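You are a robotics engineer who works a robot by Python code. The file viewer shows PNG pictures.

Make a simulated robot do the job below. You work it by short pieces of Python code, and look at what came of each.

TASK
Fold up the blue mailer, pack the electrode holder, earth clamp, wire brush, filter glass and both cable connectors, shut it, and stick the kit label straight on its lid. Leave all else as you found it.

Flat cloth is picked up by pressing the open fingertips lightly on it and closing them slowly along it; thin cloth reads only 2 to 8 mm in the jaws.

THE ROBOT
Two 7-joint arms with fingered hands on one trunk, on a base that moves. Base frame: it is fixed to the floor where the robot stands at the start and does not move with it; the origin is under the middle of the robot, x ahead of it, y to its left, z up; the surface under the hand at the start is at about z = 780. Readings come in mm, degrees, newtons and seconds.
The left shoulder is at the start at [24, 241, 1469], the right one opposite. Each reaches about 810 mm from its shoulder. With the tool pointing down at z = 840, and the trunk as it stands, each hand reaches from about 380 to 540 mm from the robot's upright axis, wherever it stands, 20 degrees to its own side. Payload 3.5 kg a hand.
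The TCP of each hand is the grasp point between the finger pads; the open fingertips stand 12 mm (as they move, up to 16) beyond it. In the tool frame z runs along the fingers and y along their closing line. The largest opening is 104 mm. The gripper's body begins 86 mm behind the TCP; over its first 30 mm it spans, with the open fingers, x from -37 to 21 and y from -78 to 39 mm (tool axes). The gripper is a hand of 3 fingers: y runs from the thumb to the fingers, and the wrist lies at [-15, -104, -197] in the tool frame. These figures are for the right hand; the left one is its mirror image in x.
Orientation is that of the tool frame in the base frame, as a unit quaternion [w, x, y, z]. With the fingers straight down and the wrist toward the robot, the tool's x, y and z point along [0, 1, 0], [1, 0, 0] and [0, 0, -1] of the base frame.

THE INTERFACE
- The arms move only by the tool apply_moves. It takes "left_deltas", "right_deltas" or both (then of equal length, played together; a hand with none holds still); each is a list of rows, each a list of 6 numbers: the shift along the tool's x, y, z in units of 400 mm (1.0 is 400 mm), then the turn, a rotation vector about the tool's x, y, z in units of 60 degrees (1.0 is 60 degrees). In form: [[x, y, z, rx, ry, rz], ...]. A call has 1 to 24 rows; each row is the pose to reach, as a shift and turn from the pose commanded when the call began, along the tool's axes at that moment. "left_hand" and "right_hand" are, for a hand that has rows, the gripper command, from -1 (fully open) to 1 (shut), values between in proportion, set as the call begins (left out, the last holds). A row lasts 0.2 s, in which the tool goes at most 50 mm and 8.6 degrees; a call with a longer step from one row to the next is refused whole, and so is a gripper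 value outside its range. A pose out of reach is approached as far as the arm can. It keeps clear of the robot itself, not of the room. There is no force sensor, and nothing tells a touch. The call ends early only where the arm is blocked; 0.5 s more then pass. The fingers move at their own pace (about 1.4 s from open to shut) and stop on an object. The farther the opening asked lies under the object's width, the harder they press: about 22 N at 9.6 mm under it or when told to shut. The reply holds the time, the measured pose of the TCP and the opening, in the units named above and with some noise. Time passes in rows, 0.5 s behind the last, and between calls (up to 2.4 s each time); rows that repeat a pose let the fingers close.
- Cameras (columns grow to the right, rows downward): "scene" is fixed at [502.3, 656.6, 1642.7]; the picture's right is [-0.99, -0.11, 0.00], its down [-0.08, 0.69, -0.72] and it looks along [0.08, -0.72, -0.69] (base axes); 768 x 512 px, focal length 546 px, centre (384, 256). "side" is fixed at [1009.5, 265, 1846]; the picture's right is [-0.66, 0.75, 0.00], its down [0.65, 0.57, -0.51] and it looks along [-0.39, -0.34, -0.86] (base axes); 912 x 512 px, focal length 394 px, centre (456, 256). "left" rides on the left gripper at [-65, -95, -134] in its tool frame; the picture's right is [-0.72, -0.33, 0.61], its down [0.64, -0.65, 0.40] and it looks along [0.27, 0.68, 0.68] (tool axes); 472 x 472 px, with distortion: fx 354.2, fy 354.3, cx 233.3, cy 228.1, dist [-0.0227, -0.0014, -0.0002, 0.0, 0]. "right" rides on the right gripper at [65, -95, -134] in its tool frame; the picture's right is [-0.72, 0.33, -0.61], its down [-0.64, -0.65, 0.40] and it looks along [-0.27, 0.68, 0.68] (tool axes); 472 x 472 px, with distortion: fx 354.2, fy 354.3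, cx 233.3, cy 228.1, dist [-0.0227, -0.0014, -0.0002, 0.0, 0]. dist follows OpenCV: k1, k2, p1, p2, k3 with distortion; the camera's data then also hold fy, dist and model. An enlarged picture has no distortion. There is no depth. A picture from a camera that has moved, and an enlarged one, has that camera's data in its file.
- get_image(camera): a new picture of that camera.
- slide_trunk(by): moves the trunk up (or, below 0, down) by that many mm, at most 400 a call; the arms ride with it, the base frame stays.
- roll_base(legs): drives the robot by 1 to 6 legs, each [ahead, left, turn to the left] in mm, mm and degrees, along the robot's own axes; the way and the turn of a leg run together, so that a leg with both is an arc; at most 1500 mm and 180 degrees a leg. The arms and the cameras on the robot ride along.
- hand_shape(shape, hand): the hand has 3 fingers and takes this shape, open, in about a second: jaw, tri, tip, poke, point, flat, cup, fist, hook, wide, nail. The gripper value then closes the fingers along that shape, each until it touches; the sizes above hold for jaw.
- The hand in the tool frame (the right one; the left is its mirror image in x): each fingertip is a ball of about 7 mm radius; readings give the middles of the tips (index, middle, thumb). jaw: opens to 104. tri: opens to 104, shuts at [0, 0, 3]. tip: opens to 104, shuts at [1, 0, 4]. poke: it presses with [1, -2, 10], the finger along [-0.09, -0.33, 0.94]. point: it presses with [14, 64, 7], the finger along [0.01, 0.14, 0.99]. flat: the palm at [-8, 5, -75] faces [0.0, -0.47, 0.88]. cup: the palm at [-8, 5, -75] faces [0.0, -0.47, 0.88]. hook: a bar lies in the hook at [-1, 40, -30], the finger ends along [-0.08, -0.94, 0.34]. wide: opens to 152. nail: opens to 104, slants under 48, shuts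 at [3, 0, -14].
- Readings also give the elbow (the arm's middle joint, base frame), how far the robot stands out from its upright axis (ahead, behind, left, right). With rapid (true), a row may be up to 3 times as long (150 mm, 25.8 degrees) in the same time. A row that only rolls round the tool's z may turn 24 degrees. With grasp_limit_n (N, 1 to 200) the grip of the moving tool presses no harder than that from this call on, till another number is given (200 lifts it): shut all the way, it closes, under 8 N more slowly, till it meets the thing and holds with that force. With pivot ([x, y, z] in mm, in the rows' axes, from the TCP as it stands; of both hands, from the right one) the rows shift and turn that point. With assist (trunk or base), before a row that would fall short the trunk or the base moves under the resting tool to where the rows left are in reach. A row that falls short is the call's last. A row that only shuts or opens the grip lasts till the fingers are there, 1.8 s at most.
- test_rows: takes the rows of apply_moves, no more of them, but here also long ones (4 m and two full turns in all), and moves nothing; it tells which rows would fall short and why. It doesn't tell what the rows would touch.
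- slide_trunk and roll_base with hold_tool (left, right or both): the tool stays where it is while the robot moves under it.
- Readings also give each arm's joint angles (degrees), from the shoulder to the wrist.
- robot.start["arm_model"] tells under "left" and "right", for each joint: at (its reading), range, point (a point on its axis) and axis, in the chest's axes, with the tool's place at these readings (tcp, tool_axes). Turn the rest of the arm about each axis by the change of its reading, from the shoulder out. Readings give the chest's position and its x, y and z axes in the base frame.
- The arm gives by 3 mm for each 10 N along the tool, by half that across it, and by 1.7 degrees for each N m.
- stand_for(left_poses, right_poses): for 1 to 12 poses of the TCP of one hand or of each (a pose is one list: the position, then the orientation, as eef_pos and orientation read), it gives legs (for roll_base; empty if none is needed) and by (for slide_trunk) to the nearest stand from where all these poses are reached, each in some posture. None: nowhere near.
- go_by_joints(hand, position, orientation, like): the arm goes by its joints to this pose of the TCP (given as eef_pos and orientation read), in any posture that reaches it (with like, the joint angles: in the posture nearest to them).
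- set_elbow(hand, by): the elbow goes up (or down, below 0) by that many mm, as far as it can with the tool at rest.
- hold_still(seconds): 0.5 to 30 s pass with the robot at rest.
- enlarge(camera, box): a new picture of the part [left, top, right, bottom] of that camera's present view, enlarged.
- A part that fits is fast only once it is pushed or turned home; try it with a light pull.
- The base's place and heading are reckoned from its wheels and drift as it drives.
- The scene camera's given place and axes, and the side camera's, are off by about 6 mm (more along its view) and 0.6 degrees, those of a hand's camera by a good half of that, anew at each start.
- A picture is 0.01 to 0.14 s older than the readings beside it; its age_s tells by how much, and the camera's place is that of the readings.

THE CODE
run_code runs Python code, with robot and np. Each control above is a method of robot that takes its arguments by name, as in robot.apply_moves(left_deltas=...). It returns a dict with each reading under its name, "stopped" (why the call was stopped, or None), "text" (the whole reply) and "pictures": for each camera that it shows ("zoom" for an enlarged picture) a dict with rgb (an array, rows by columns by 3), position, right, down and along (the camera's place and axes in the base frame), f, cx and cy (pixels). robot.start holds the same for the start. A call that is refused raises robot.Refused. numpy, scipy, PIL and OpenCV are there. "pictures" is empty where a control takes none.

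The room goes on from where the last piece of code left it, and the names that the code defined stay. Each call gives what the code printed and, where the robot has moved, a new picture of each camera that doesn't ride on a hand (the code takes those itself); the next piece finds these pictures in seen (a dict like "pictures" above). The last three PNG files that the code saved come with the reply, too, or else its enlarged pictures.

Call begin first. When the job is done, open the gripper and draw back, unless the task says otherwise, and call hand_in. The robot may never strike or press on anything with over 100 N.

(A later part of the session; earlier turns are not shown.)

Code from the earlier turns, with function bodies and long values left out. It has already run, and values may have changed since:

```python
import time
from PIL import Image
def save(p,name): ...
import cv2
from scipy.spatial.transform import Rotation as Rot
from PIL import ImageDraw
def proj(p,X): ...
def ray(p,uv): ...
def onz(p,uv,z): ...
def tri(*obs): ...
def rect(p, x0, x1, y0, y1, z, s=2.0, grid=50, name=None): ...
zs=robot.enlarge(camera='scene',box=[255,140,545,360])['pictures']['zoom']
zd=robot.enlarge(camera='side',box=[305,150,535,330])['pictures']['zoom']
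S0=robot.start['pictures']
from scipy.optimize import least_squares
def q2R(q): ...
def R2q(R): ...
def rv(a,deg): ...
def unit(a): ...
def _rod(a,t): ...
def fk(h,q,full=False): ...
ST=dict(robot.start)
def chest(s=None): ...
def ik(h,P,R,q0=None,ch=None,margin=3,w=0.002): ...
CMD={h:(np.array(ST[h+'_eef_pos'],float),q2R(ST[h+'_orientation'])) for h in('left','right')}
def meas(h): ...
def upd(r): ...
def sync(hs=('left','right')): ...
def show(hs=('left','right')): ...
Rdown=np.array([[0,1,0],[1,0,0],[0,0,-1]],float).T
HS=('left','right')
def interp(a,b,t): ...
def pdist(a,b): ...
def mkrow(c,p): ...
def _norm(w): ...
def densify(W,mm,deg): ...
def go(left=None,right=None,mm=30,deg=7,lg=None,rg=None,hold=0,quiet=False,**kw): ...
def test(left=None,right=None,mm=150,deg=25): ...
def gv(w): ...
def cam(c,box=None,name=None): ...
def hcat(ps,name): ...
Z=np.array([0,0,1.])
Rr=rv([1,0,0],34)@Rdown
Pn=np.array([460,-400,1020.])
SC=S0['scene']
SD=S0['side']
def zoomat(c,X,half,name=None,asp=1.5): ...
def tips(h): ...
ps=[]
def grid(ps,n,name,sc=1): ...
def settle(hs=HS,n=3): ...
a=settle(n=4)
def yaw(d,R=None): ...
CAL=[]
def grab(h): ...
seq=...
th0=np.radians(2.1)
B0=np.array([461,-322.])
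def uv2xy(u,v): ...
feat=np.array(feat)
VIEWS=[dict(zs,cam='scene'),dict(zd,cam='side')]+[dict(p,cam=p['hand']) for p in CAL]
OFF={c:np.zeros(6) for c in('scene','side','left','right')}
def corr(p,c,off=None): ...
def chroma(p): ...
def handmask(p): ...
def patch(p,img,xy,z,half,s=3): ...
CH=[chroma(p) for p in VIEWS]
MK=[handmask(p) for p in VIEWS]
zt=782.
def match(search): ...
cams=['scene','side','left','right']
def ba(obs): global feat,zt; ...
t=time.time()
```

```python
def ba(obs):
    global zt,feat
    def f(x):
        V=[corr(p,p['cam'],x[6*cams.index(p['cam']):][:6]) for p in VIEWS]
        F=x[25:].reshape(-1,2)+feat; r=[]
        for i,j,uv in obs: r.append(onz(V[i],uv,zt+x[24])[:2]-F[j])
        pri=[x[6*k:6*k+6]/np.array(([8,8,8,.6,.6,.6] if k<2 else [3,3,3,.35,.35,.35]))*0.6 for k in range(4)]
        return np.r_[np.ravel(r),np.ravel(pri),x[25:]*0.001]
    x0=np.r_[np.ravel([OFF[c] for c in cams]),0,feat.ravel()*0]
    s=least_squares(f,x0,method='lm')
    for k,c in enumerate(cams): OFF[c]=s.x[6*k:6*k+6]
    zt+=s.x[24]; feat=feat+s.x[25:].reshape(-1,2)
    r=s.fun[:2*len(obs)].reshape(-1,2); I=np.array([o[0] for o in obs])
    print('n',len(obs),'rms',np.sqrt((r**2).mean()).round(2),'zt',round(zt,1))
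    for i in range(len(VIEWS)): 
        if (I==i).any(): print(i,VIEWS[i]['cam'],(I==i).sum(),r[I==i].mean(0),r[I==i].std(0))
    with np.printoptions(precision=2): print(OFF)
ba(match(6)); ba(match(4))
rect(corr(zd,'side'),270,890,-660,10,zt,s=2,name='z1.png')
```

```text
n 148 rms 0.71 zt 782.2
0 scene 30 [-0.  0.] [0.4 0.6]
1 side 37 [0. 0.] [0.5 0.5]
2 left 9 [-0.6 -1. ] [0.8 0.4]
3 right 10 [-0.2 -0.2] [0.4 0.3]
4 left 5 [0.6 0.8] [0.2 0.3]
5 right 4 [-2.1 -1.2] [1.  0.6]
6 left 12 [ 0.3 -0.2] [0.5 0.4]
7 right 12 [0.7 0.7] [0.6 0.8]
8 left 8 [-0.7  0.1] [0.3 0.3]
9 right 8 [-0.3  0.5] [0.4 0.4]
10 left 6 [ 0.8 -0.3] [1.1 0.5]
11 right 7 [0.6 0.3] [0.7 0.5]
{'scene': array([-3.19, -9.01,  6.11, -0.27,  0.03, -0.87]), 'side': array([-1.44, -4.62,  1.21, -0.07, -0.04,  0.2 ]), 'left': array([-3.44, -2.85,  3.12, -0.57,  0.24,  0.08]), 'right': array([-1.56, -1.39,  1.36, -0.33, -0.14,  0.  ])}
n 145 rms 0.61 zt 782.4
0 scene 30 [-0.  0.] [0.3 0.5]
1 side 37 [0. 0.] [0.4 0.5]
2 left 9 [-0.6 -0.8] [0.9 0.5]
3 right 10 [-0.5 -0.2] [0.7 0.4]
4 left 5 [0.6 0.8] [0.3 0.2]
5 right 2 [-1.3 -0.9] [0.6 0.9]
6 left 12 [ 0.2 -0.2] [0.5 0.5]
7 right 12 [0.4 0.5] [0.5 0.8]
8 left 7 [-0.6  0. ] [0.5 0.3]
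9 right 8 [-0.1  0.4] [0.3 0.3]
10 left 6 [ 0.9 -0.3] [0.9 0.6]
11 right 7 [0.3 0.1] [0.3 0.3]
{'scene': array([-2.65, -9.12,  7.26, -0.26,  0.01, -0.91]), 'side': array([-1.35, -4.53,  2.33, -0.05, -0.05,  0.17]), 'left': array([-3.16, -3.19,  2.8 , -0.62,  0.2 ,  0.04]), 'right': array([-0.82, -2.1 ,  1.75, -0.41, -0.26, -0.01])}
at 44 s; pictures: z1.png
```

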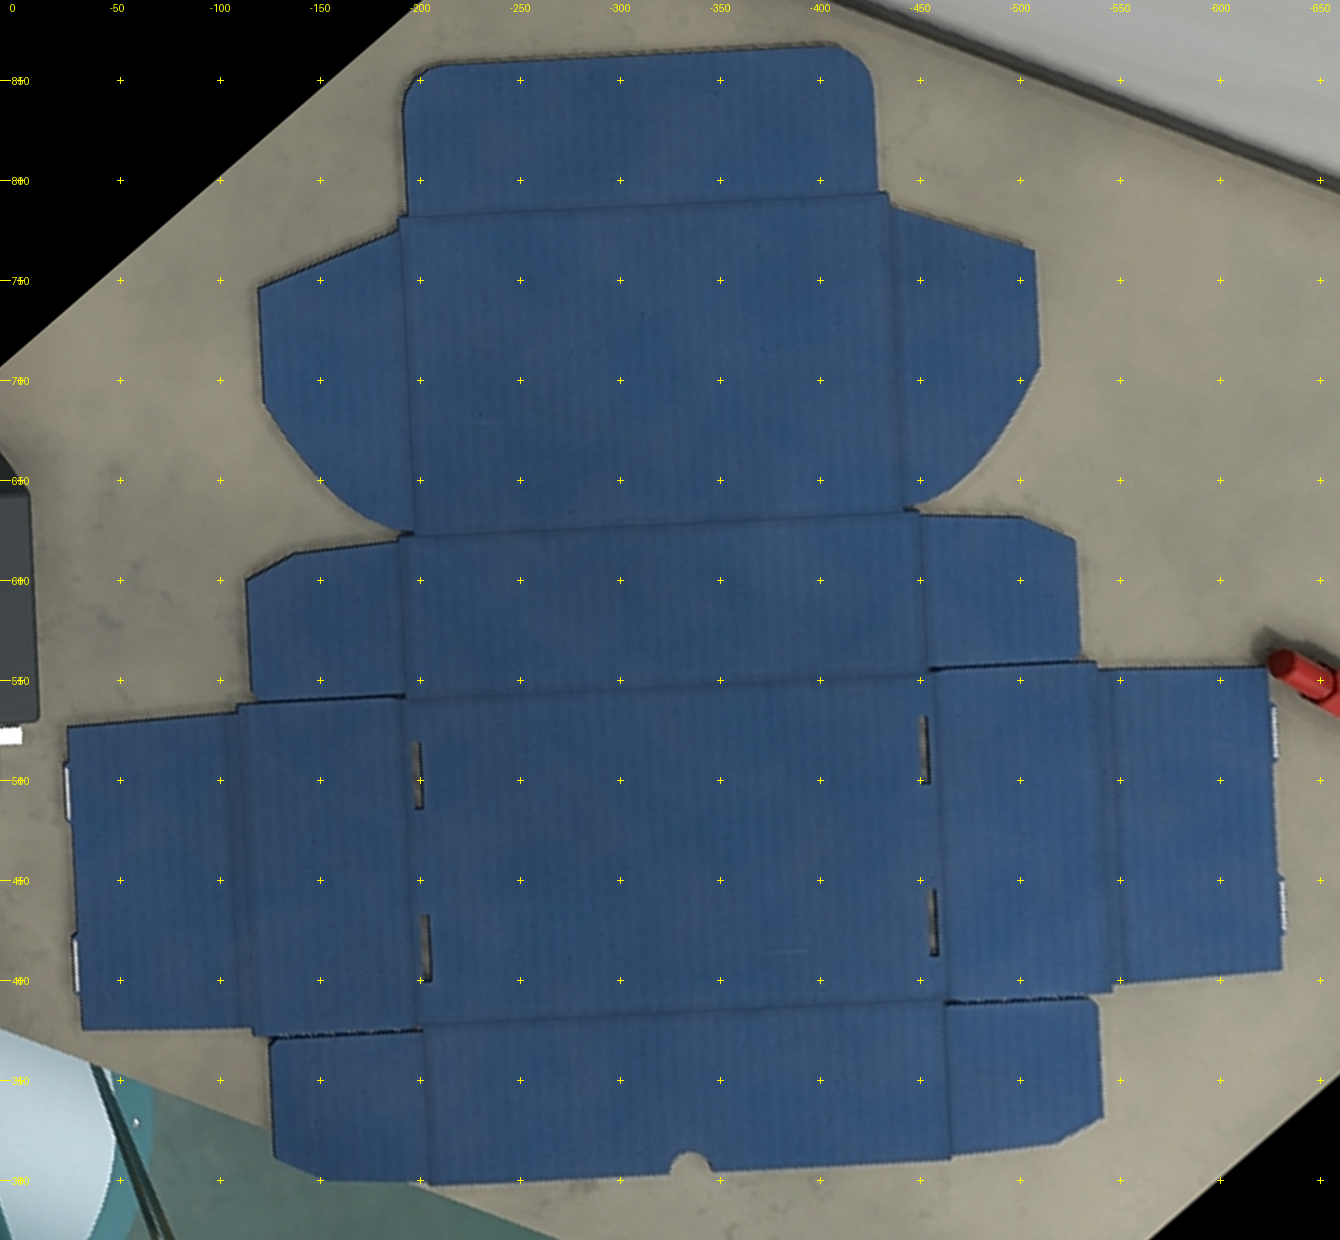

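```python
def cam(c,box=None,name=None):
    p=robot.enlarge(camera=c,box=[int(round(b)) for b in box])['pictures']['zoom'] if box is not None else robot.get_image(camera=c)['pictures'][c]
    p=corr(dict(p,cam=c),c)
    if name: save(p,name)
    return p
SC=corr(S0['scene'],'scene'); SD=corr(S0['side'],'side')
go(left=([380,-130,930],Rdown),right=(Pn,Rr),hold=2)
ps=[]
def toolgrid(p,h):
    im=Image.fromarray(np.asarray(p['rgb']).astype(np.uint8)); d=ImageDraw.Draw(im); P,R=meas(h)
    for y in range(-100,101,20):
        for z in range(-120,21,20):
            u,v=proj(p,P+R@[0,y,z]); c=(255,255,0) if (y==0 or z==0) else (255,80,80)
            d.ellipse([u-1.5,v-1.5,u+1.5,v+1.5],fill=c)
    for t in tips(h):
        u,v=proj(p,t); d.ellipse([u-3,v-3,u+3,v+3],outline=(0,255,0))
    return np.array(im)
for sh,g in(('nail',gv(46)),('poke',None),('point',None),('jaw',1),('tip',1),('flat',None),('jaw',gv(50)),('hook',None)):
    upd(robot.hand_shape(shape=sh,hand='right'))
    if g is not None: go(rg=g,hold=7,quiet=True)
    else: upd(robot.hold_still(seconds=0.6))
    print(sh,ST['right_fingertips'],ST['right_gripper_width'])
    ps.append(toolgrid(zoomat('scene',Pn+Rr@[0,0,-45],48),'right'))
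grid(ps[:4],2,'z1.png'); grid(ps[4:],2,'z2.png')
```

```text
left p [ 377.7 -131.3  932.7] err [-2.3 -1.3  2.7] rot err 0.1 w 0.0 q [  3.  32. -30. 118.   4. -72.  41.]
right p [ 459.2 -399.2 1019.5] err [-0.8  0.8 -0.5] rot err 0.3 w 0.1 q [ 18.  16. -26. 106.  28. -64.  42.]
nail [[1.3, 29.2, -13.8], [-9.3, -4.1, -47.4], [1.4, -30.3, -15.0]] 45.1
poke [[1.8, -0.8, 3.0], [-8.6, -3.3, -47.0], [6.3, -2.6, -41.2]] 0.2
point [[13.5, 59.2, 3.6], [-9.8, -7.2, -57.1], [17.8, 31.0, -26.4]] 0.2
jaw [[6.2, 2.4, 4.0], [-10.1, 0.8, 2.4], [-1.2, -3.4, 2.0]] 0.0
tip [[2.1, 3.3, 3.4], [-10.0, -2.6, -57.1], [-2.0, -5.6, 3.2]] 0.0
flat [[11.6, 93.8, -21.2], [-11.0, 106.4, -18.6], [40.3, 55.9, -46.5]] 0.0
jaw [[6.0, 31.7, 3.3], [-11.0, 32.0, 3.9], [0.2, -33.1, 3.8]] 49.6
hook [[7.5, 34.4, -15.4], [-10.0, 37.4, -9.7], [50.2, 48.0, -42.5]] 39.9
at 77 s; pictures: scene, side, z1.png, z2.png
```

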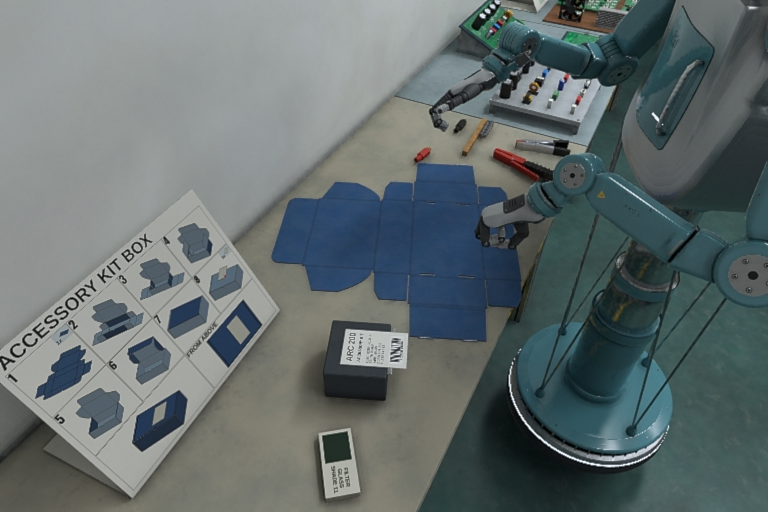

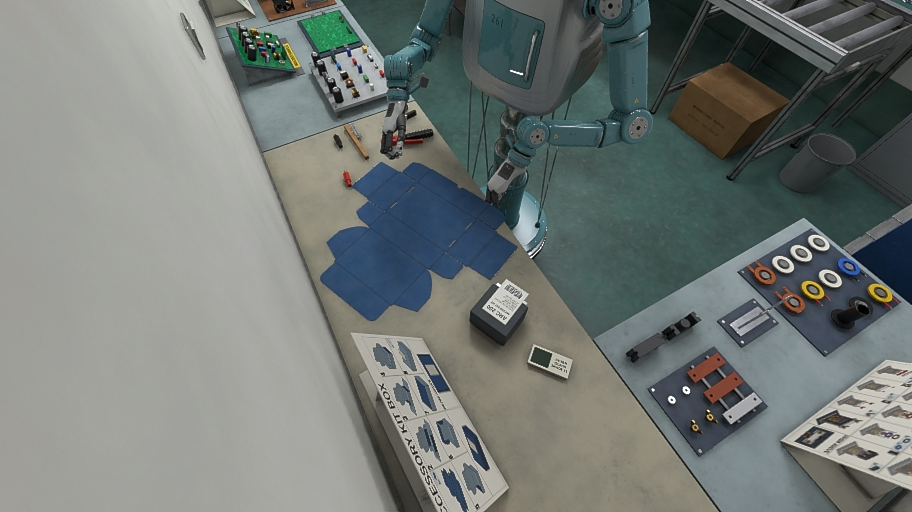

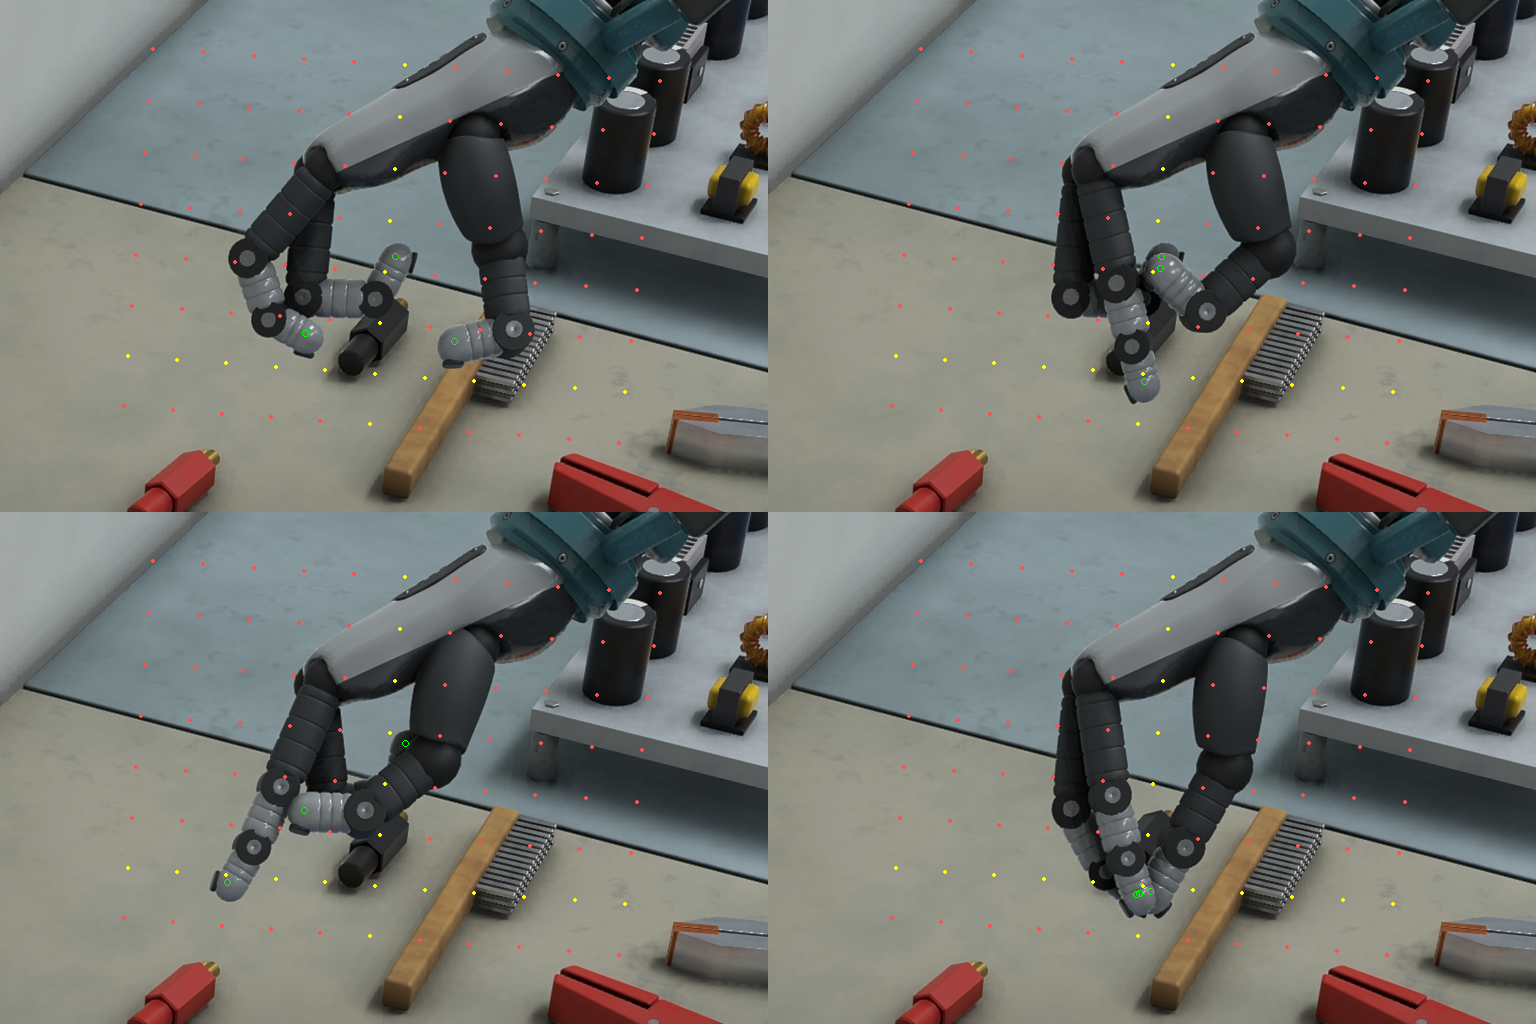

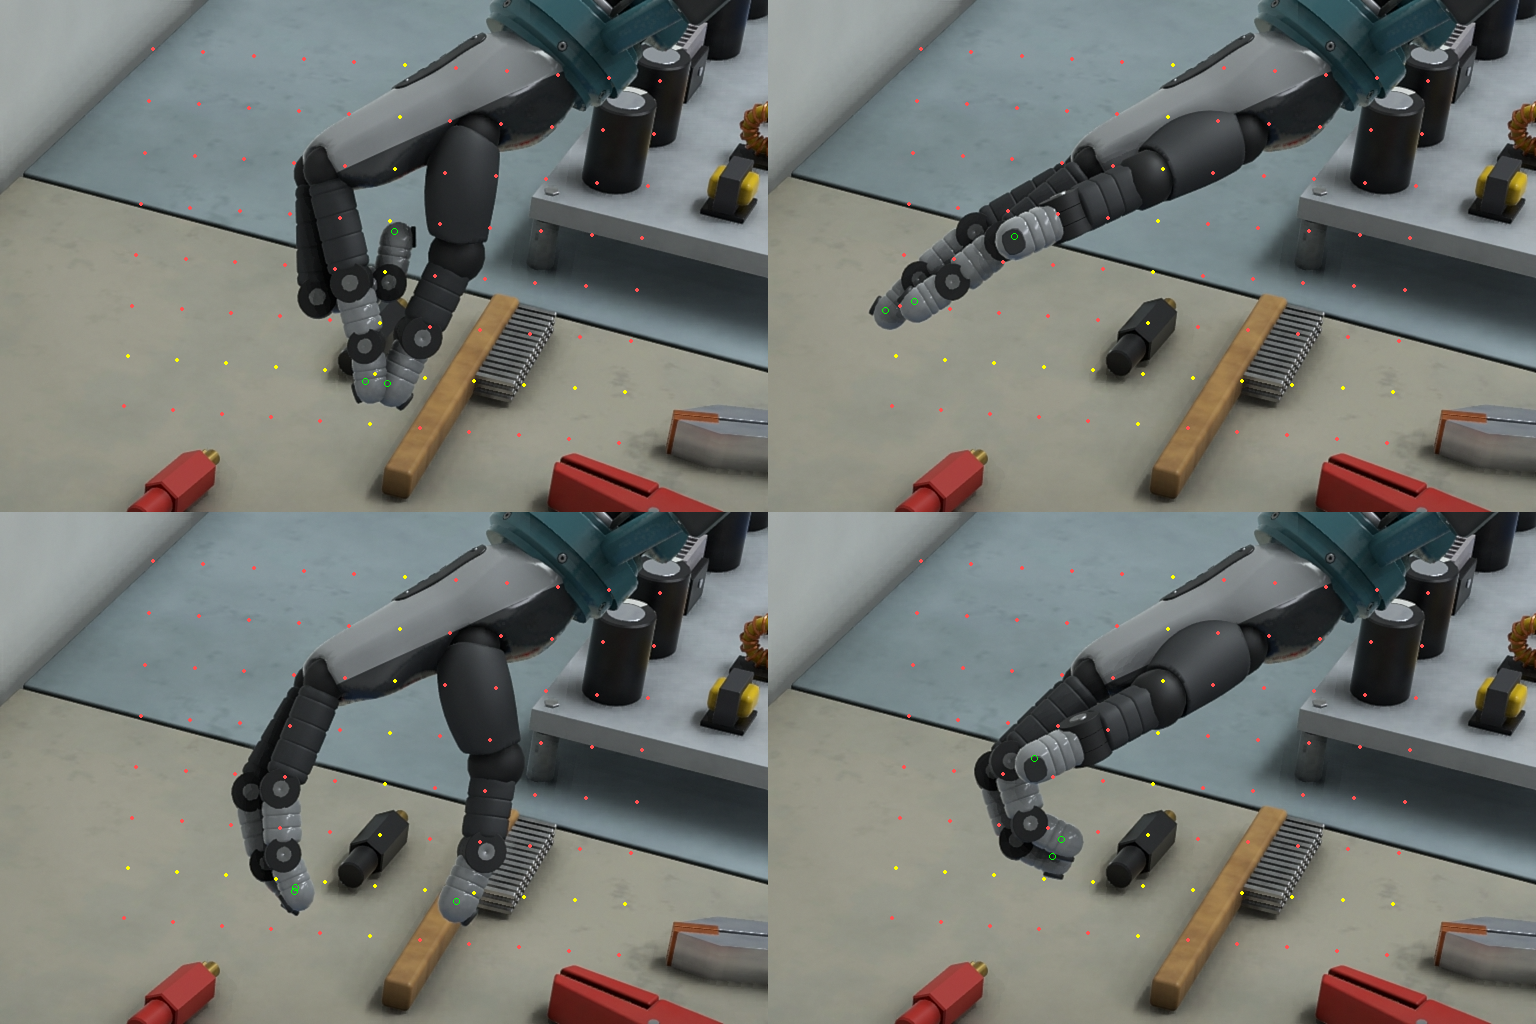

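```python
ZT=779.5
BX={'o':np.array([465.5,-327.6,ZT]),'th':2.94}
def bR(): return rv(Z,BX['th'])
def B(u,v,w): return BX['o']+bR()@np.array([u,v,w],float)
def Binv(X): return (np.asarray(X)-BX['o'])@bR()
def ori(yw,pitch=0,roll=0):
    # yw: heading of tool y in box frame; pitch>0: finger side goes up (tool z leans toward tool +y); roll about heading axis
    return bR()@rv(Z,yw)@rv([1,0,0],roll)@rv([0,1,0],-pitch)@Rdown
def at(X,R,tp=(0,0,0)): return (np.asarray(X,float)-R@np.asarray(tp,float),R)
def mir(h,t): 
    t=np.array(t,float)
    if h=='left': t[0]=-t[0]
    return t
go(left=([420,-130,1020],Rdown),right=([420,-500,1020],Rdown))
upd(robot.hand_shape(shape='nail',hand='right')); upd(robot.hand_shape(shape='poke',hand='left'))
go(rg=gv(46),hold=4)
r=upd(robot.slide_trunk(by=-120)); settle(n=2); print(ST['text'])
PK=np.array([1.8,-0.8,3.0])
test(left=at(B(20,60,40),ori(-80),mir('left',PK)),right=at(B(-175,-60,40),ori(0,4),[1.4,-30.3,-15]))
```

```text
left p [ 419.9 -132.1 1021.7] err [-0.1 -2.1  1.7] rot err 0.2 w 0.0 q [ 17.  31. -28. 121.  14. -87.  38.]
right p [ 419.6 -500.6 1021.6] err [-0.4 -0.6  1.6] rot err 0.1 w 39.9 q [ 21.  26. -34. 120.  10. -90.  41.]
right p [ 419.7 -500.7 1021.5] err [-0.3 -0.7  1.5] rot err 0.0 w 44.8 q [ 21.  26. -34. 120.  10. -90.  41.]
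time: 86.5
left_eef_pos: [418.9, -132.1, 901.5]
left_orientation: [-0.001, 0.707, 0.707, 0.0]
left_gripper_width: 0.0
left_shape: poke
left_fingertips: [[-1.9, 0.8, 3.7], [9.6, -4.5, -46.8], [-6.0, -3.1, -41.6]]
left_joint angles: [13.4, 25.3, -20.7, 126.3, 10.1, -89.9, 30.8]
left_elbow: [104.3, 22.6, 976.8]
right_eef_pos: [419.1, -500.3, 899.4]
right_orientation: [0.001, 0.706, 0.708, -0.003]
right_gripper_width: 44.8
right_shape: nail
right_fingertips: [[1.2, 29.9, -13.6], [-9.0, -2.6, -46.3], [1.0, -30.3, -15.1]]
right_joint angles: [15.6, 17.4, -26.2, 124.2, 2.3, -92.8, 30.7]
right_elbow: [114.3, -656.7, 966.5]
trunk travel left (down, up): [-344.0, 410.0]
robot x, y, heading: [-16.3, -334.4, -0.2]
stands out: [504.0, 240.0, 429.0, 386.0]
chest position: [18.2, -337.0, 1250.0]
chest axes: [[0.9955, -0.0052, -0.0949], [0.0052, 1.0, 0.0], [0.0949, -0.0005, 0.9955]]
every row is in reach
left fingertips at the last pose, as now bent (base frame): [[484.0, -267.0, 820.0], [493.0, -260.0, 870.0], [479.0, -264.0, 864.0]]
right fingertips at the last pose, as now bent (base frame): [[355.0, -393.0, 823.0], [320.0, -404.0, 853.0], [295.0, -395.0, 819.0]]
at 87 s; pictures: scene, side
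```

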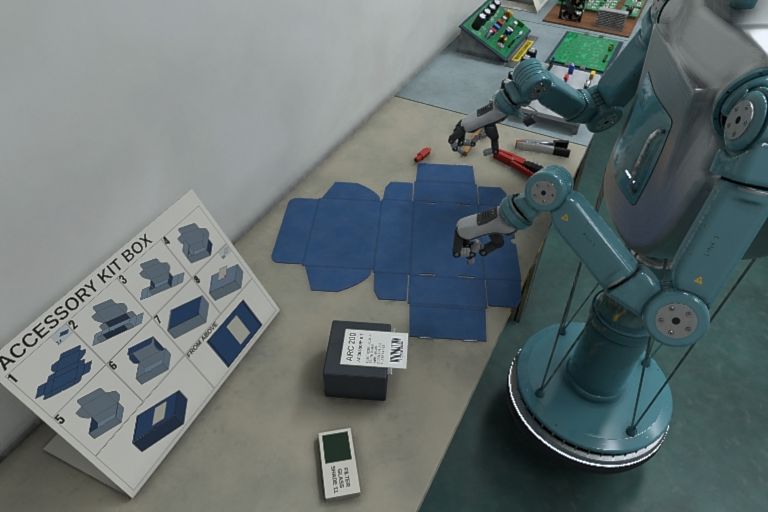

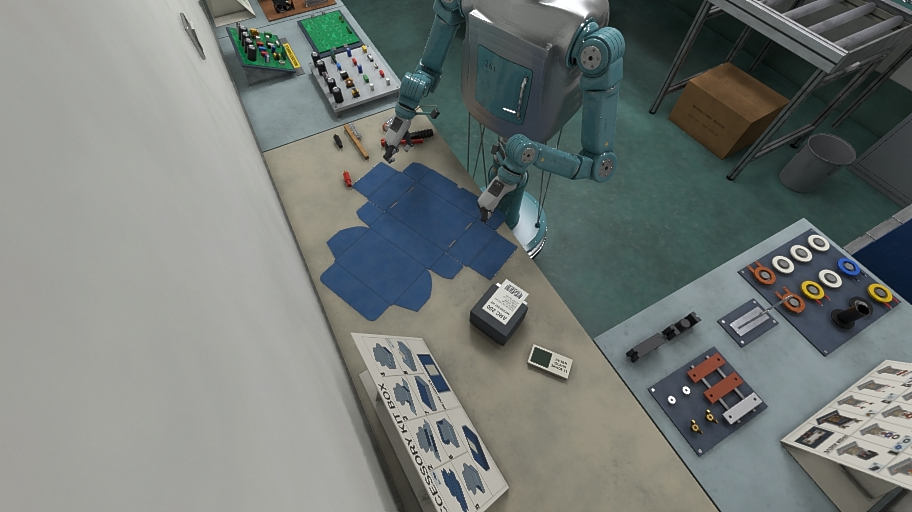

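```python
TH=np.array([1.0,-30.3,-15.1])
go(left=at(B(20,60,40),ori(-80),mir('left',PK)),right=at(B(-178,-60,40),ori(0,4),TH))
def btips(h): return np.array([Binv(t) for t in tips(h)])
def shift(h,d,box=True,**kw):
    d=bR()@np.asarray(d,float) if box else np.asarray(d,float)
    return go(**{h:(CMD[h][0]+d,CMD[h][1])},quiet=True,**kw)
def rep(h,i=None):
    p,R=meas(h); T=btips(h)
    print(h,'err',(p-CMD[h][0])@bR(),'tips',T if i is None else T[i],'tool',np.array(ST[h+'_fingertips']) if i is None else np.array(ST[h+'_fingertips'][i]),'w',ST[h+'_gripper_width']) if i is not None else print(h,'err',(p-CMD[h][0])@bR(),'tips',*T,'w',ST[h+'_gripper_width'])
shift('left',[0,0,-22],mm=10); rep('left',0)
for k in range(7):
    shift('left',[0,0,-2]); rep('left',0)
```

```text
left p [ 485.7 -265.7  823.6] err [1.4 1.3 1.1] rot err 0.4 w 0.0 q [ 42.  18. -41.  75.  63. -68. -49.]
right p [ 321.3 -394.3  806.6] err [-0.8  1.7  0. ] rot err 0.2 w 44.8 q [ -1.  12. -47. 119. -25. -76.  45.]
left err [1.1 1.4 0.4] tips [21.3 59.8 17.7] tool [-1.9  0.8  3.7] w 0.0
left err [1.5 1.5 0.5] tips [21.7 59.8 15.8] tool [-1.9  0.8  3.7] w 0.0
left err [ 2.4  0.6 -0.2] tips [22.6 59.  13.1] tool [-1.9  0.8  3.7] w 0.0
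left err [ 2.   1.  -0.4] tips [22.2 59.4 10.9] tool [-1.9  0.8  3.7] w 0.0
left err [1.  0.7 0.6] tips [21.2 59.1  9.9] tool [-1.9  0.8  3.7] w 0.0
left err [0.9 0.3 2.4] tips [20.6 59.  10.1] tool [-2.3  0.4  3.3] w 0.0
left err [ 2.7 -0.8  5.8] tips [22.4 58.7 11.8] tool [-2.2 -0.4  3. ] w 0.0
left err [ 2.9 -1.1  7.6] tips [22.3 59.3 12.4] tool [-2.3 -1.3  2.2] w 0.0
at 94 s; pictures: scene, side
```

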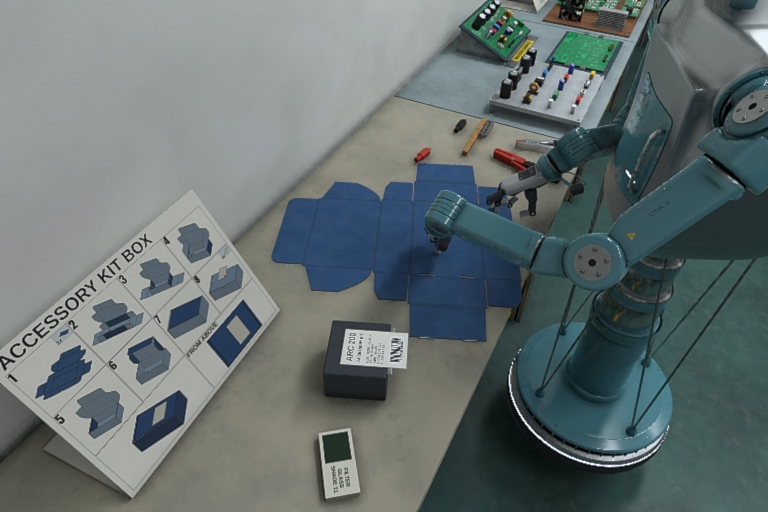

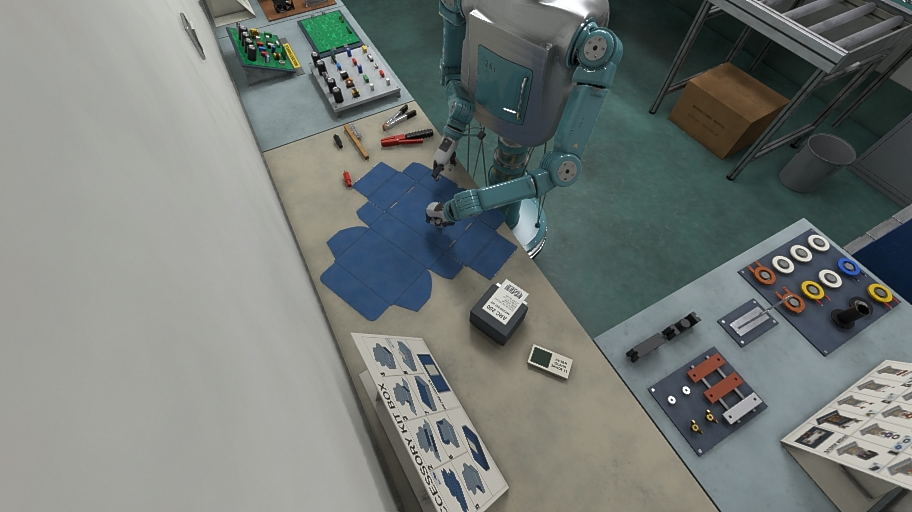

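```python
shift('left',[0,0,1.5]); rep('left',0)
shift('right',[0,0,-23],mm=10); rep('right',2)
for k in range(7):
    shift('right',[0,0,-1.5]); rep('right',2)
def hz(c,X,half=40,name=None):
    # zoom of a hand camera around a base-frame point
    p=cam(c); u,v=proj(p,X)
    u=np.clip(u,half,472-half); v=np.clip(v,half,472-half)
    return cam(c,[u-half,v-half,u+half,v+half],name)
a=cam('left'); b=cam('right'); c=hz('left',tips('right')[2]); d=hz('right',tips('right')[2],50)
grid([a,b,c,d],2,'z1.png')
```

```text
left err [ 2.7 -0.9  6.6] tips [22.8 59.3 12.2] tool [-1.7 -1.   2.9] w 0.0
right err [1.4 2.3 0.4] tips [-176.6  -57.6   17.4] tool [  1.  -30.3 -15.1] w 44.8
right err [ 2.9  1.6 -0.2] tips [-175.1  -58.3   15.3] tool [  1.  -30.3 -15.1] w 44.8
right err [ 2.   3.1 -0.2] tips [-176.   -56.8   13.8] tool [  1.  -30.3 -15.1] w 44.8
right err [-0.   1.1  0. ] tips [-178.1  -58.8   12.5] tool [  1.  -30.3 -15.1] w 44.8
right err [0.8 1.1 1.5] tips [-177.3  -58.8   12.5] tool [  1.  -30.3 -15.1] w 44.8
right err [0.8 2.6 0.7] tips [-177.2  -57.3   10.2] tool [  1.  -30.3 -15.1] w 44.8
right err [ 2.4  2.5 -0.5] tips [-175.6  -57.5    7.5] tool [  1.  -30.3 -15.1] w 45.4
right err [2.1 2.2 0.9] tips [-175.8  -57.7    7.6] tool [  1.  -30.3 -15.1] w 45.3
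at 101 s; pictures: scene, side, z1.png
```

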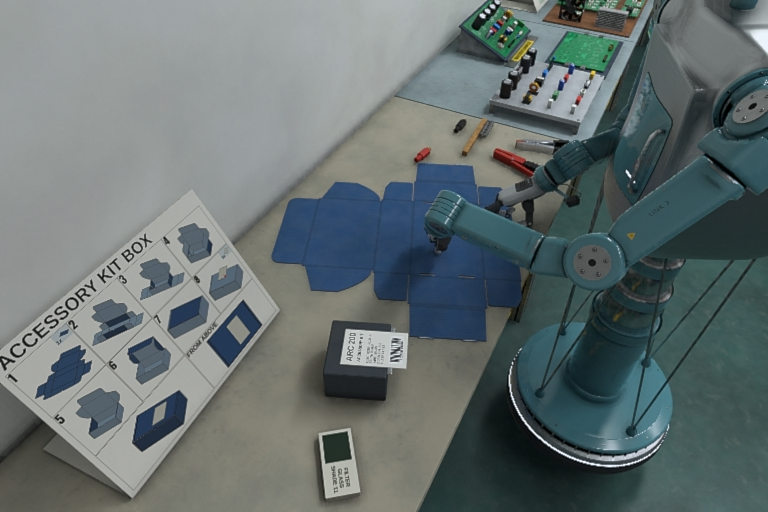

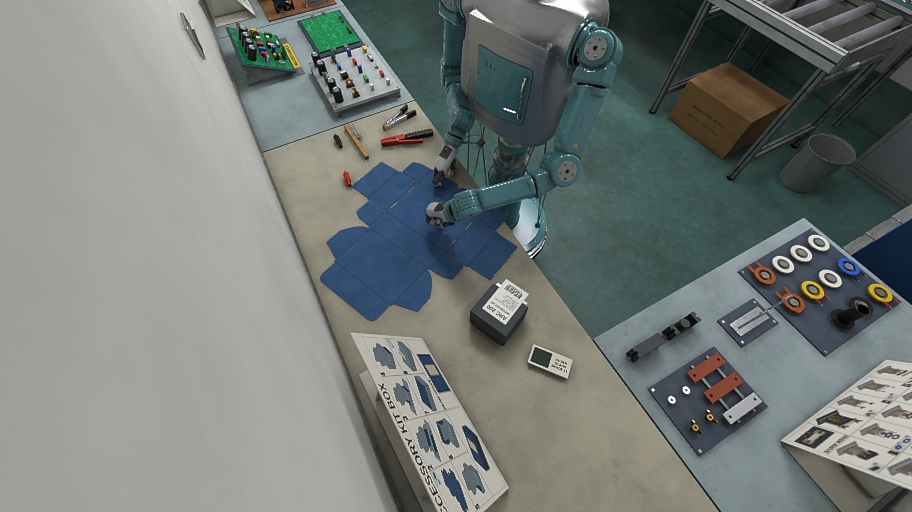

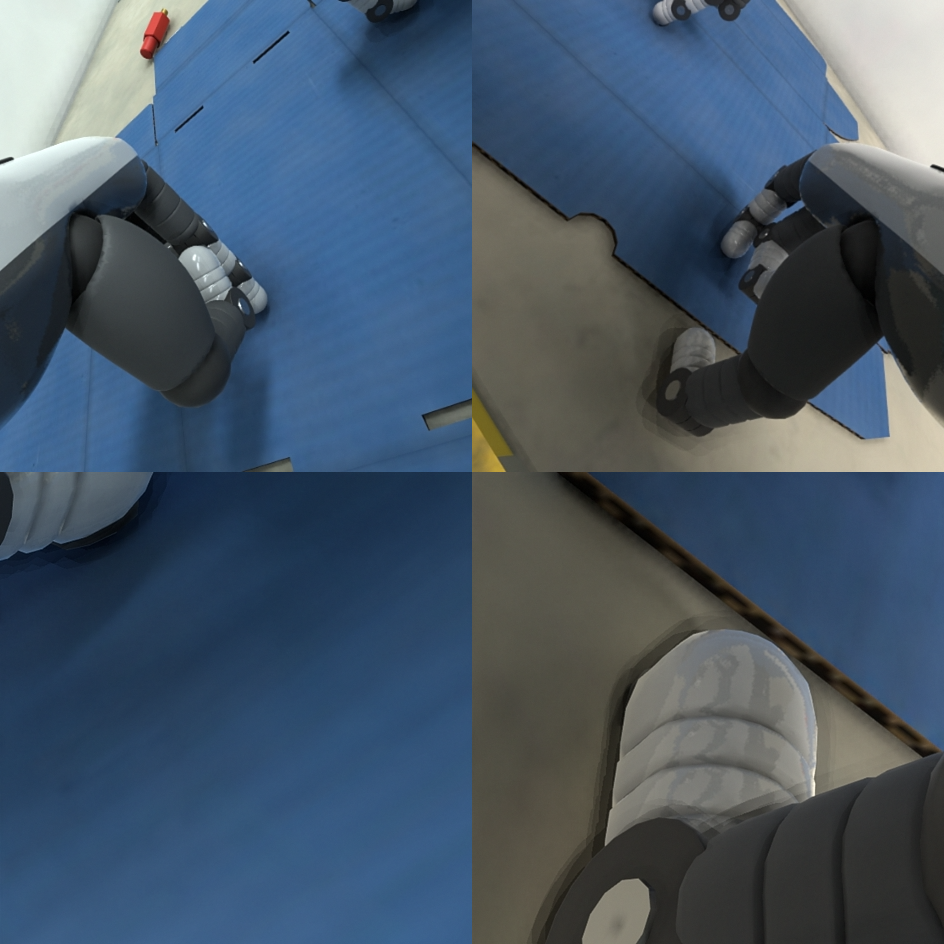

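```python
shift('right',[0,0,-1.5]); rep('right',2)
ps=[]
for k in range(4):
    shift('right',[3.5,0,0],mm=2); rep('right',2); ps.append(cam('right',[150,260,290,400]))
grid(ps,2,'z1.png')
```

```text
right err [2.6 2.9 2.4] tips [-176.3  -58.6    7.2] tool [ -0.5 -31.2 -14.8] w 45.7
right err [1.  2.6 4.1] tips [-173.7  -56.6    8.4] tool [  1.8 -30.7 -14.2] w 46.2
right err [2.  3.1 3.7] tips [-169.3  -56.1    8.1] tool [  1.8 -30.7 -14.2] w 46.2
right err [-0.4  1.2  2. ] tips [-168.2  -59.4    6.9] tool [  0.4 -30.7 -14.7] w 46.2
right err [0.9 1.3 4. ] tips [-164.1  -58.8    9.3] tool [  0.9 -31.4 -15.2] w 44.2
at 104 s; pictures: scene, side, z1.png
```

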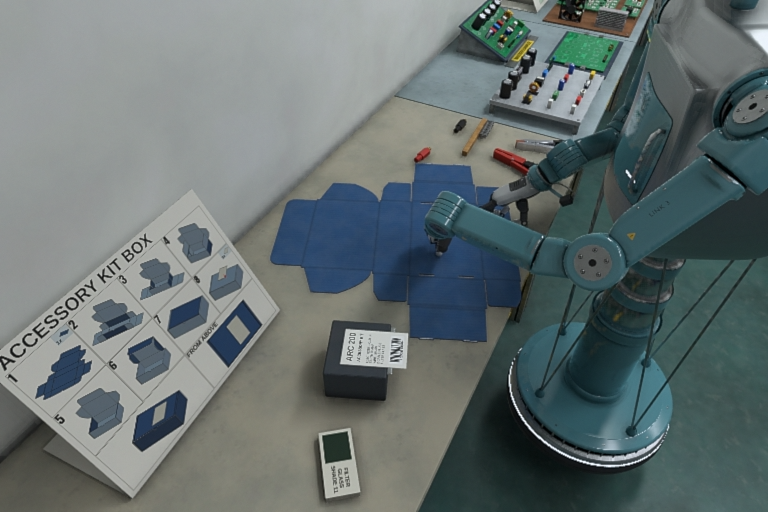

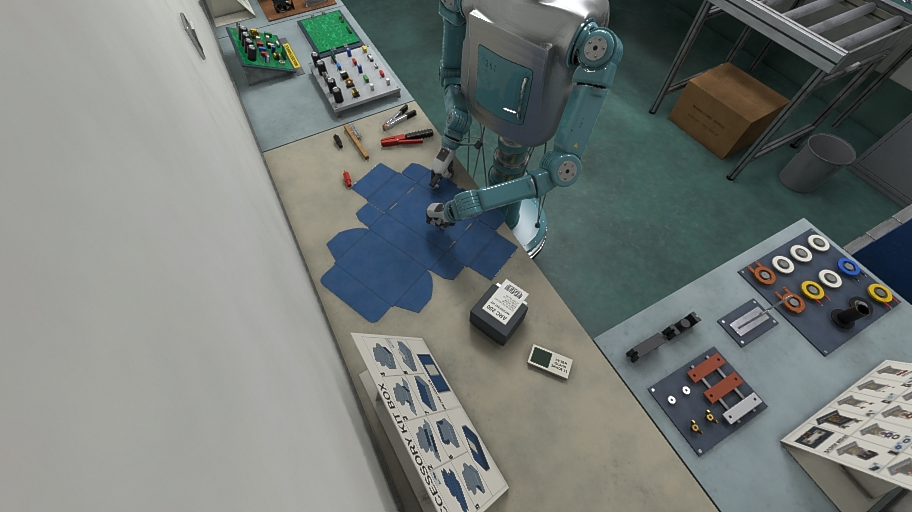

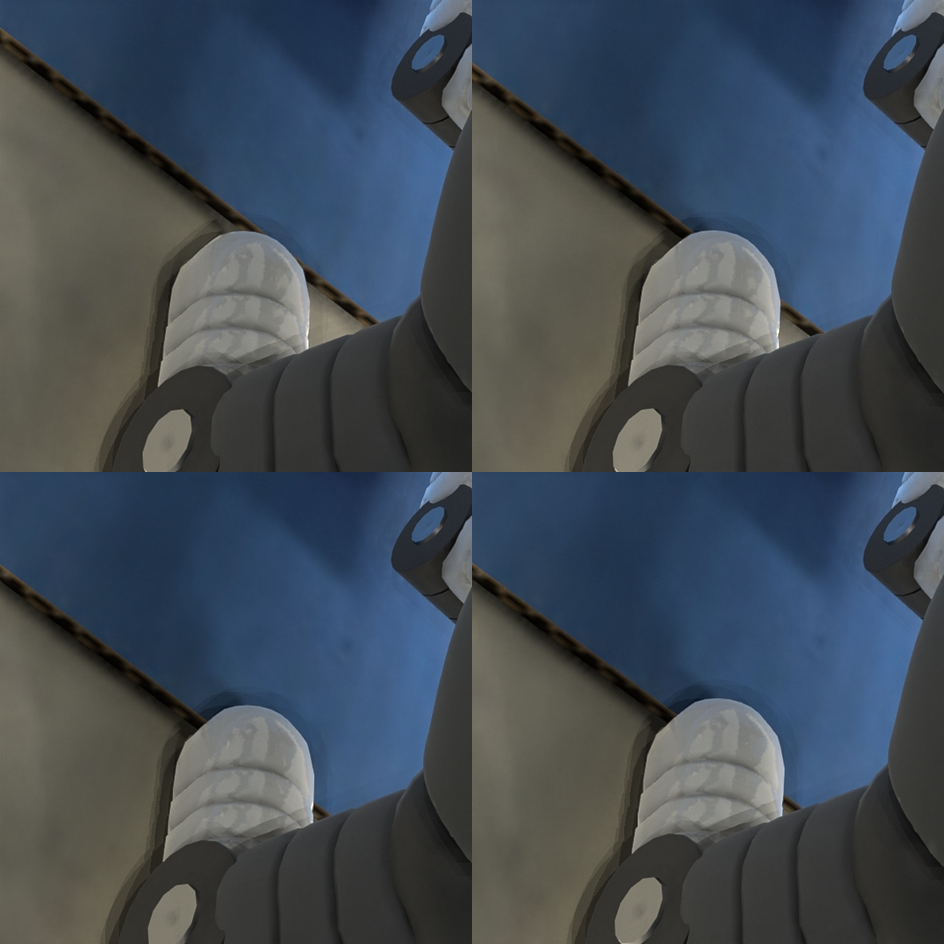

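```python
ps=[]
for d in ([0.5,0,5],[0.7,0,5],[1,0,5],[1.3,0,5]):
    shift('right',d,mm=2); rep('right',2); ps.append(cam('right',[60,170,330,440]))
grid(ps,2,'z1.png')
```

```text
right err [ 1.8  1.2 -0.6] tips [-162.4  -59.2    8.2] tool [  0.6 -31.1 -13.9] w 46.0
right err [ 1.7  1.3 -0.3] tips [-161.8  -58.9   14.6] tool [  0.9 -31.  -14.9] w 45.5
right err [ 0.5  1.4 -1. ] tips [-161.9  -58.6   18.9] tool [  0.9 -31.  -14.9] w 45.5
right err [ 1.3  1.6 -0.3] tips [-159.9  -58.5   24.5] tool [  0.9 -31.  -14.9] w 45.5
at 109 s; pictures: scene, side, z1.png
```

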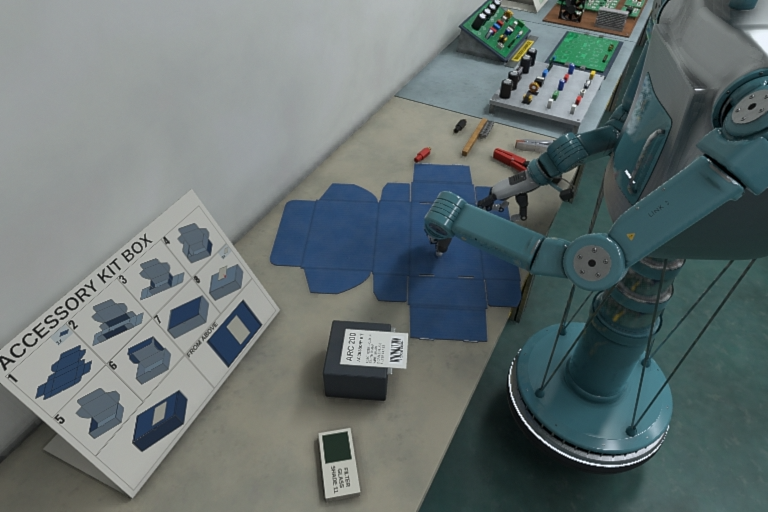

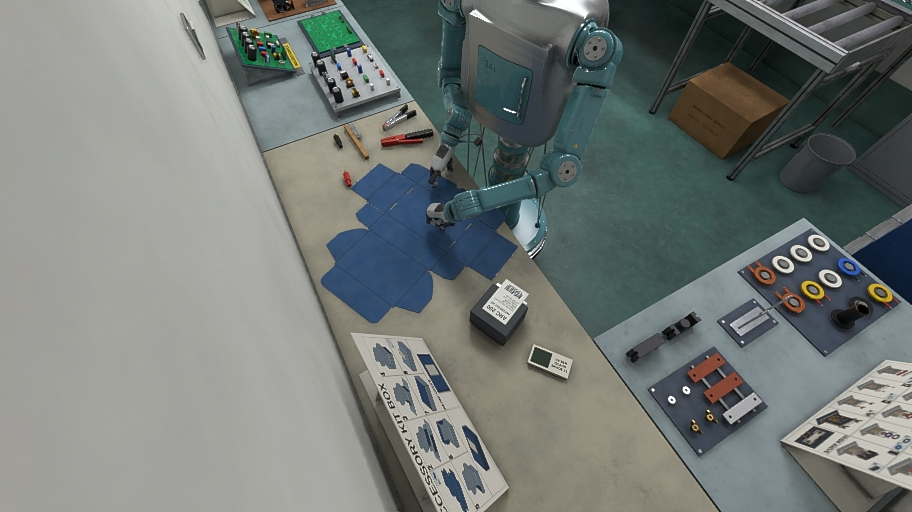

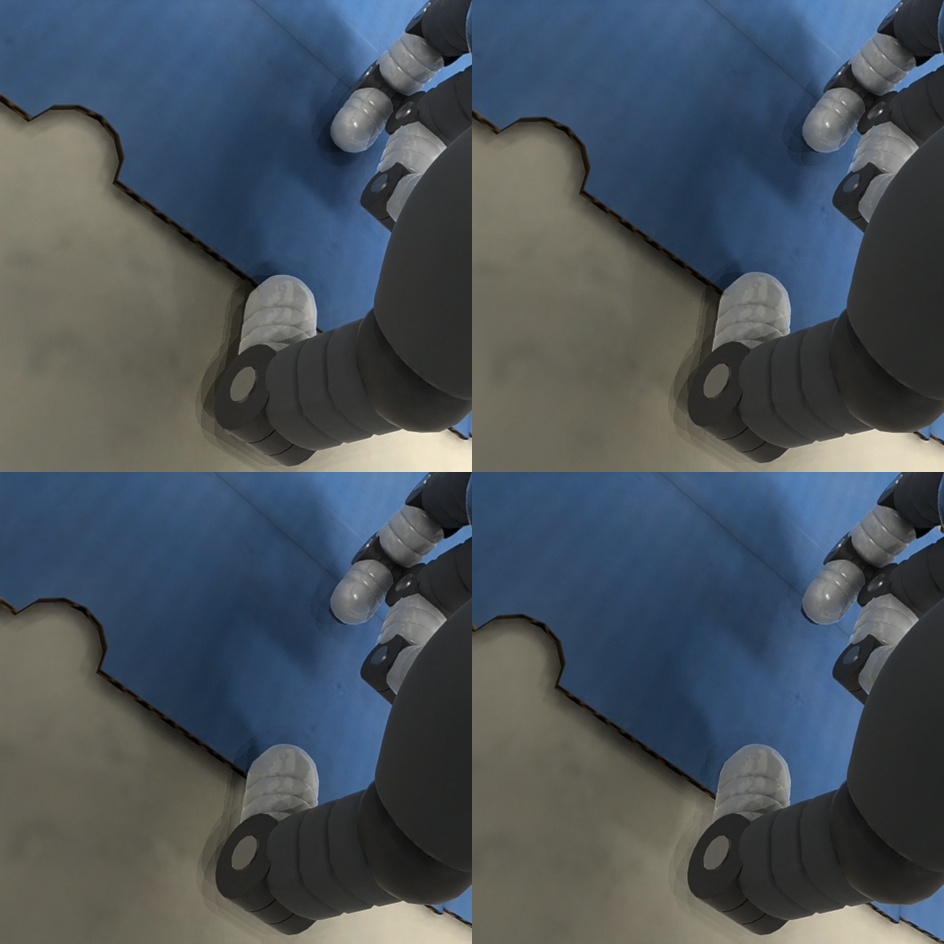

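```python
TB=2.8; WM=1.5   # board thickness, mid-plane height
def mk_panels():
    P={}
    P['base']=(None,None,None,[(-81.7,-133),(81.7,-133),(81.7,133),(-81.7,133)])
    P['F']=('base',(-81.7,0),(0,1),[(-81.7,-130.5),(-162.2,-130.5),(-162.2,-10.5),(-155,-8),(-151.7,0),(-155,8),(-162.2,10.5),(-162.2,130.5),(-81.7,130.5)])
    P['K']=('base',(81.7,0),(0,-1),[(81.7,-130),(163.7,-130),(163.7,130),(81.7,130)])
    P['lid']=('K',(163.7,0),(0,-1),[(163.7,-122),(322.4,-122),(322.4,122),(163.7,122)])
    P['tuck']=('lid',(322.4,0),(0,-1),[(322.4,-118),(378,-118),(392,-112),(398,-98),(398,98),(392,112),(378,118),(322.4,118)])
    for s,n in((1,'L'),(-1,'R')):
        m=lambda l:[(u,s*v) for u,v in l]
        P['eF'+n]=('F',(0,s*130),(s,0),m([(-85,130),(-85,203),(-89,207.5),(-145,207.5),(-157,185),(-160,130)]))
        P['eK'+n]=('K',(0,s*130),(s,0),m([(85,130),(85,203),(89,207.5),(145,207.5),(157,185),(160,130)]))
        P['S'+n]=('base',(0,s*133.2),(s,0),m([(-83,133.2),(-83,215.2),(83,215.2),(83,133.2)]))
        P['T'+n]=('S'+n,(0,s*215.2),(s,0),m([(-80,215.2),(-80,221.7),(80,221.7),(80,215.2)]))
        P['I'+n]=('T'+n,(0,s*221.7),(s,0),m([(-79,221.7),(-75.5,300.3),(-59,300.3),(-57,303.5),(-29,303.5),(-27,300.3),(27,300.3),(29,303.5),(57,303.5),(59,300.3),(75.5,300.3),(79,221.7)]))
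        P['f'+n]=('lid',(0,s*122),(s,0),m([(165,122),(167,133),(177,153),(200,174),(233,194),(290,194),(316,122)]))
    return P
PAN=mk_panels(); ANG={k:0. for k in PAN}
def frames(A=None):
    A=A or ANG; F={'base':(np.eye(3),np.zeros(3))}
    for k,(par,pt,ax,_) in PAN.items():
        if par is None: continue
        R,t=F[par]; Ri=_rod(np.array([ax[0],ax[1],0.]),np.radians(A[k])); p=np.array([pt[0],pt[1],WM])
        F[k]=(R@Ri,t+R@(p-Ri@p))
    return F
def PP(k,u,v,h=0,A=None,**kw):
    # point on panel k with flat coords (u,v), h above the mid-plane (inner side) -> box coords
    R,t=frames(dict(A or ANG,**kw))[k]; return R@np.array([u,v,WM+h])+t
def poly3(k,F,h=0):
    R,t=F[k]; return np.array([R@np.array([u,v,WM+h])+t for u,v in PAN[k][3]])
def W(x): return BX['o']+np.asarray(x,float)@bR().T
def overlay(p,name=None,A=None,keys=None,sc=1):
    im=Image.fromarray(np.asarray(p['rgb']).astype(np.uint8))
    if sc!=1: im=im.resize((int(im.width*sc),int(im.height*sc)),Image.BICUBIC)
    d=ImageDraw.Draw(im); F=frames(A)
    for k in keys or PAN:
        Q=W(poly3(k,F,1.0))
        for a,b in zip(Q,np.roll(Q,-1,0)):
            L=np.linspace(a,b,8); dd=L-p['position']; z=dd@p['along']
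            if z.min()<20 or (z/np.linalg.norm(dd,axis=1)).min()<0.4: continue
            d.line([tuple(x) for x in (proj(p,L)+.5)*sc-.5],fill=(255,200,0),width=1)
    if name: im.save(name)
    return np.array(im)
def fixed(half=(125,85),c=(60,0,30)):
    a=zoomat('scene',B(*c),half[0]); b=zoomat('side',B(*c),half[1],asp=912/512); return a,b
def fitpose(ps,keys,free=(),it=3,srch=(8,4,3),pose=True,verbose=True):
    # edge fit on blue/non-blue boundaries
    chs=[cv2.GaussianBlur(chroma(p),(0,0),0.8) for p in ps]
    for sr in srch:
        F=frames(); M=[]
        for k in keys:
            Q=np.array(PAN[k][3],float)
            for a,b in zip(Q,np.roll(Q,-1,0)):
                L=np.linalg.norm(b-a)
                if L<20: continue
                e=(b-a)/L; n=np.array([e[1],-e[0]])
                if n@((a+b)/2-Q.mean(0))<0: n=-n
                for s in np.arange(6,L-5,7):
                    x=a+e*s; R,t=F[k]; ts=np.arange(-sr-2,sr+2.01,0.25)
                    for i,p in enumerate(ps):
                        hh=1.4*np.sign((p['position']-W(t+R@[*x,WM]))@(bR()@R[:,2]))
                        pts=W(np.c_[x+ts[:,None]*n,np.full(len(ts),WM+hh)]@R.T+t)
                        if ((pts-p['position'])@p['along']).min()<30: continue
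                        uv=proj(p,pts).astype(np.float32); H_,W_=chs[i].shape
                        if uv.min()<1 or uv[:,0].max()>W_-2 or uv[:,1].max()>H_-2: continue
                        if np.linalg.norm(uv[0]-uv[-1])<0.35*(2*sr+4): continue
                        val=cv2.remap(chs[i],uv[None,:,0],uv[None,:,1],cv2.INTER_LINEAR)[0]
                        if val[:6].mean()<0.17 or val[-6:].mean()>0.04: continue
                        j=np.argmax(val<(val[:6].mean()+val[-6:].mean())/2)
                        uv0=uv[j]; d=proj(p,W(R@[*(x+e),WM+hh]+t))-proj(p,W(R@[*x,WM+hh]+t)); nn=unit([d[1],-d[0]])
                        M.append((i,k,np.array([*x,WM+hh]),uv0,nn,np.linalg.norm(pts[0]-p['position'])/p['f']))
        o0=BX['o'].copy(); t0=BX['th']; A0=dict(ANG)
        def f(z):
            BX['o']=o0+np.array([z[0],z[1],0])*pose; BX['th']=t0+z[2]*pose
            for j,k in enumerate(free): ANG[k]=A0[k]+z[3+j]
            F=frames(); Rb=bR()
            return np.r_[[(proj(ps[i],BX['o']+Rb@(F[k][0]@x+F[k][1]))-uv)@nn*sc for i,k,x,uv,nn,sc in M],z*0.02]
        s=least_squares(f,np.zeros(3+len(free)),loss='soft_l1',f_scale=0.7,diff_step=None,x_scale=1.0); r=f(s.x)[:len(M)]
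    if verbose: print('n',len(M),'med %.2f'%np.median(abs(r)),'o',BX['o'],'th %.2f'%BX['th'],{k:round(ANG[k],1) for k in free})
a,b=fixed(); c=cam('right'); 
fitpose([a,b],list(PAN),srch=(12,5,3))
fitpose([c],['F','eFR'],free=['F'],pose=False)
overlay(a,'z1.png'); overlay(b,'z2.png'); overlay(c,'z3.png',sc=2)
```

```text
n 423 med 0.24 o [ 469.3 -325.   779.5] th 3.87 {}
n 26 med 0.18 o [ 469.3 -325.   779.5] th 3.87 {'F': np.float64(0.4)}
at 109 s; pictures: z1.png, z2.png, z3.png
```

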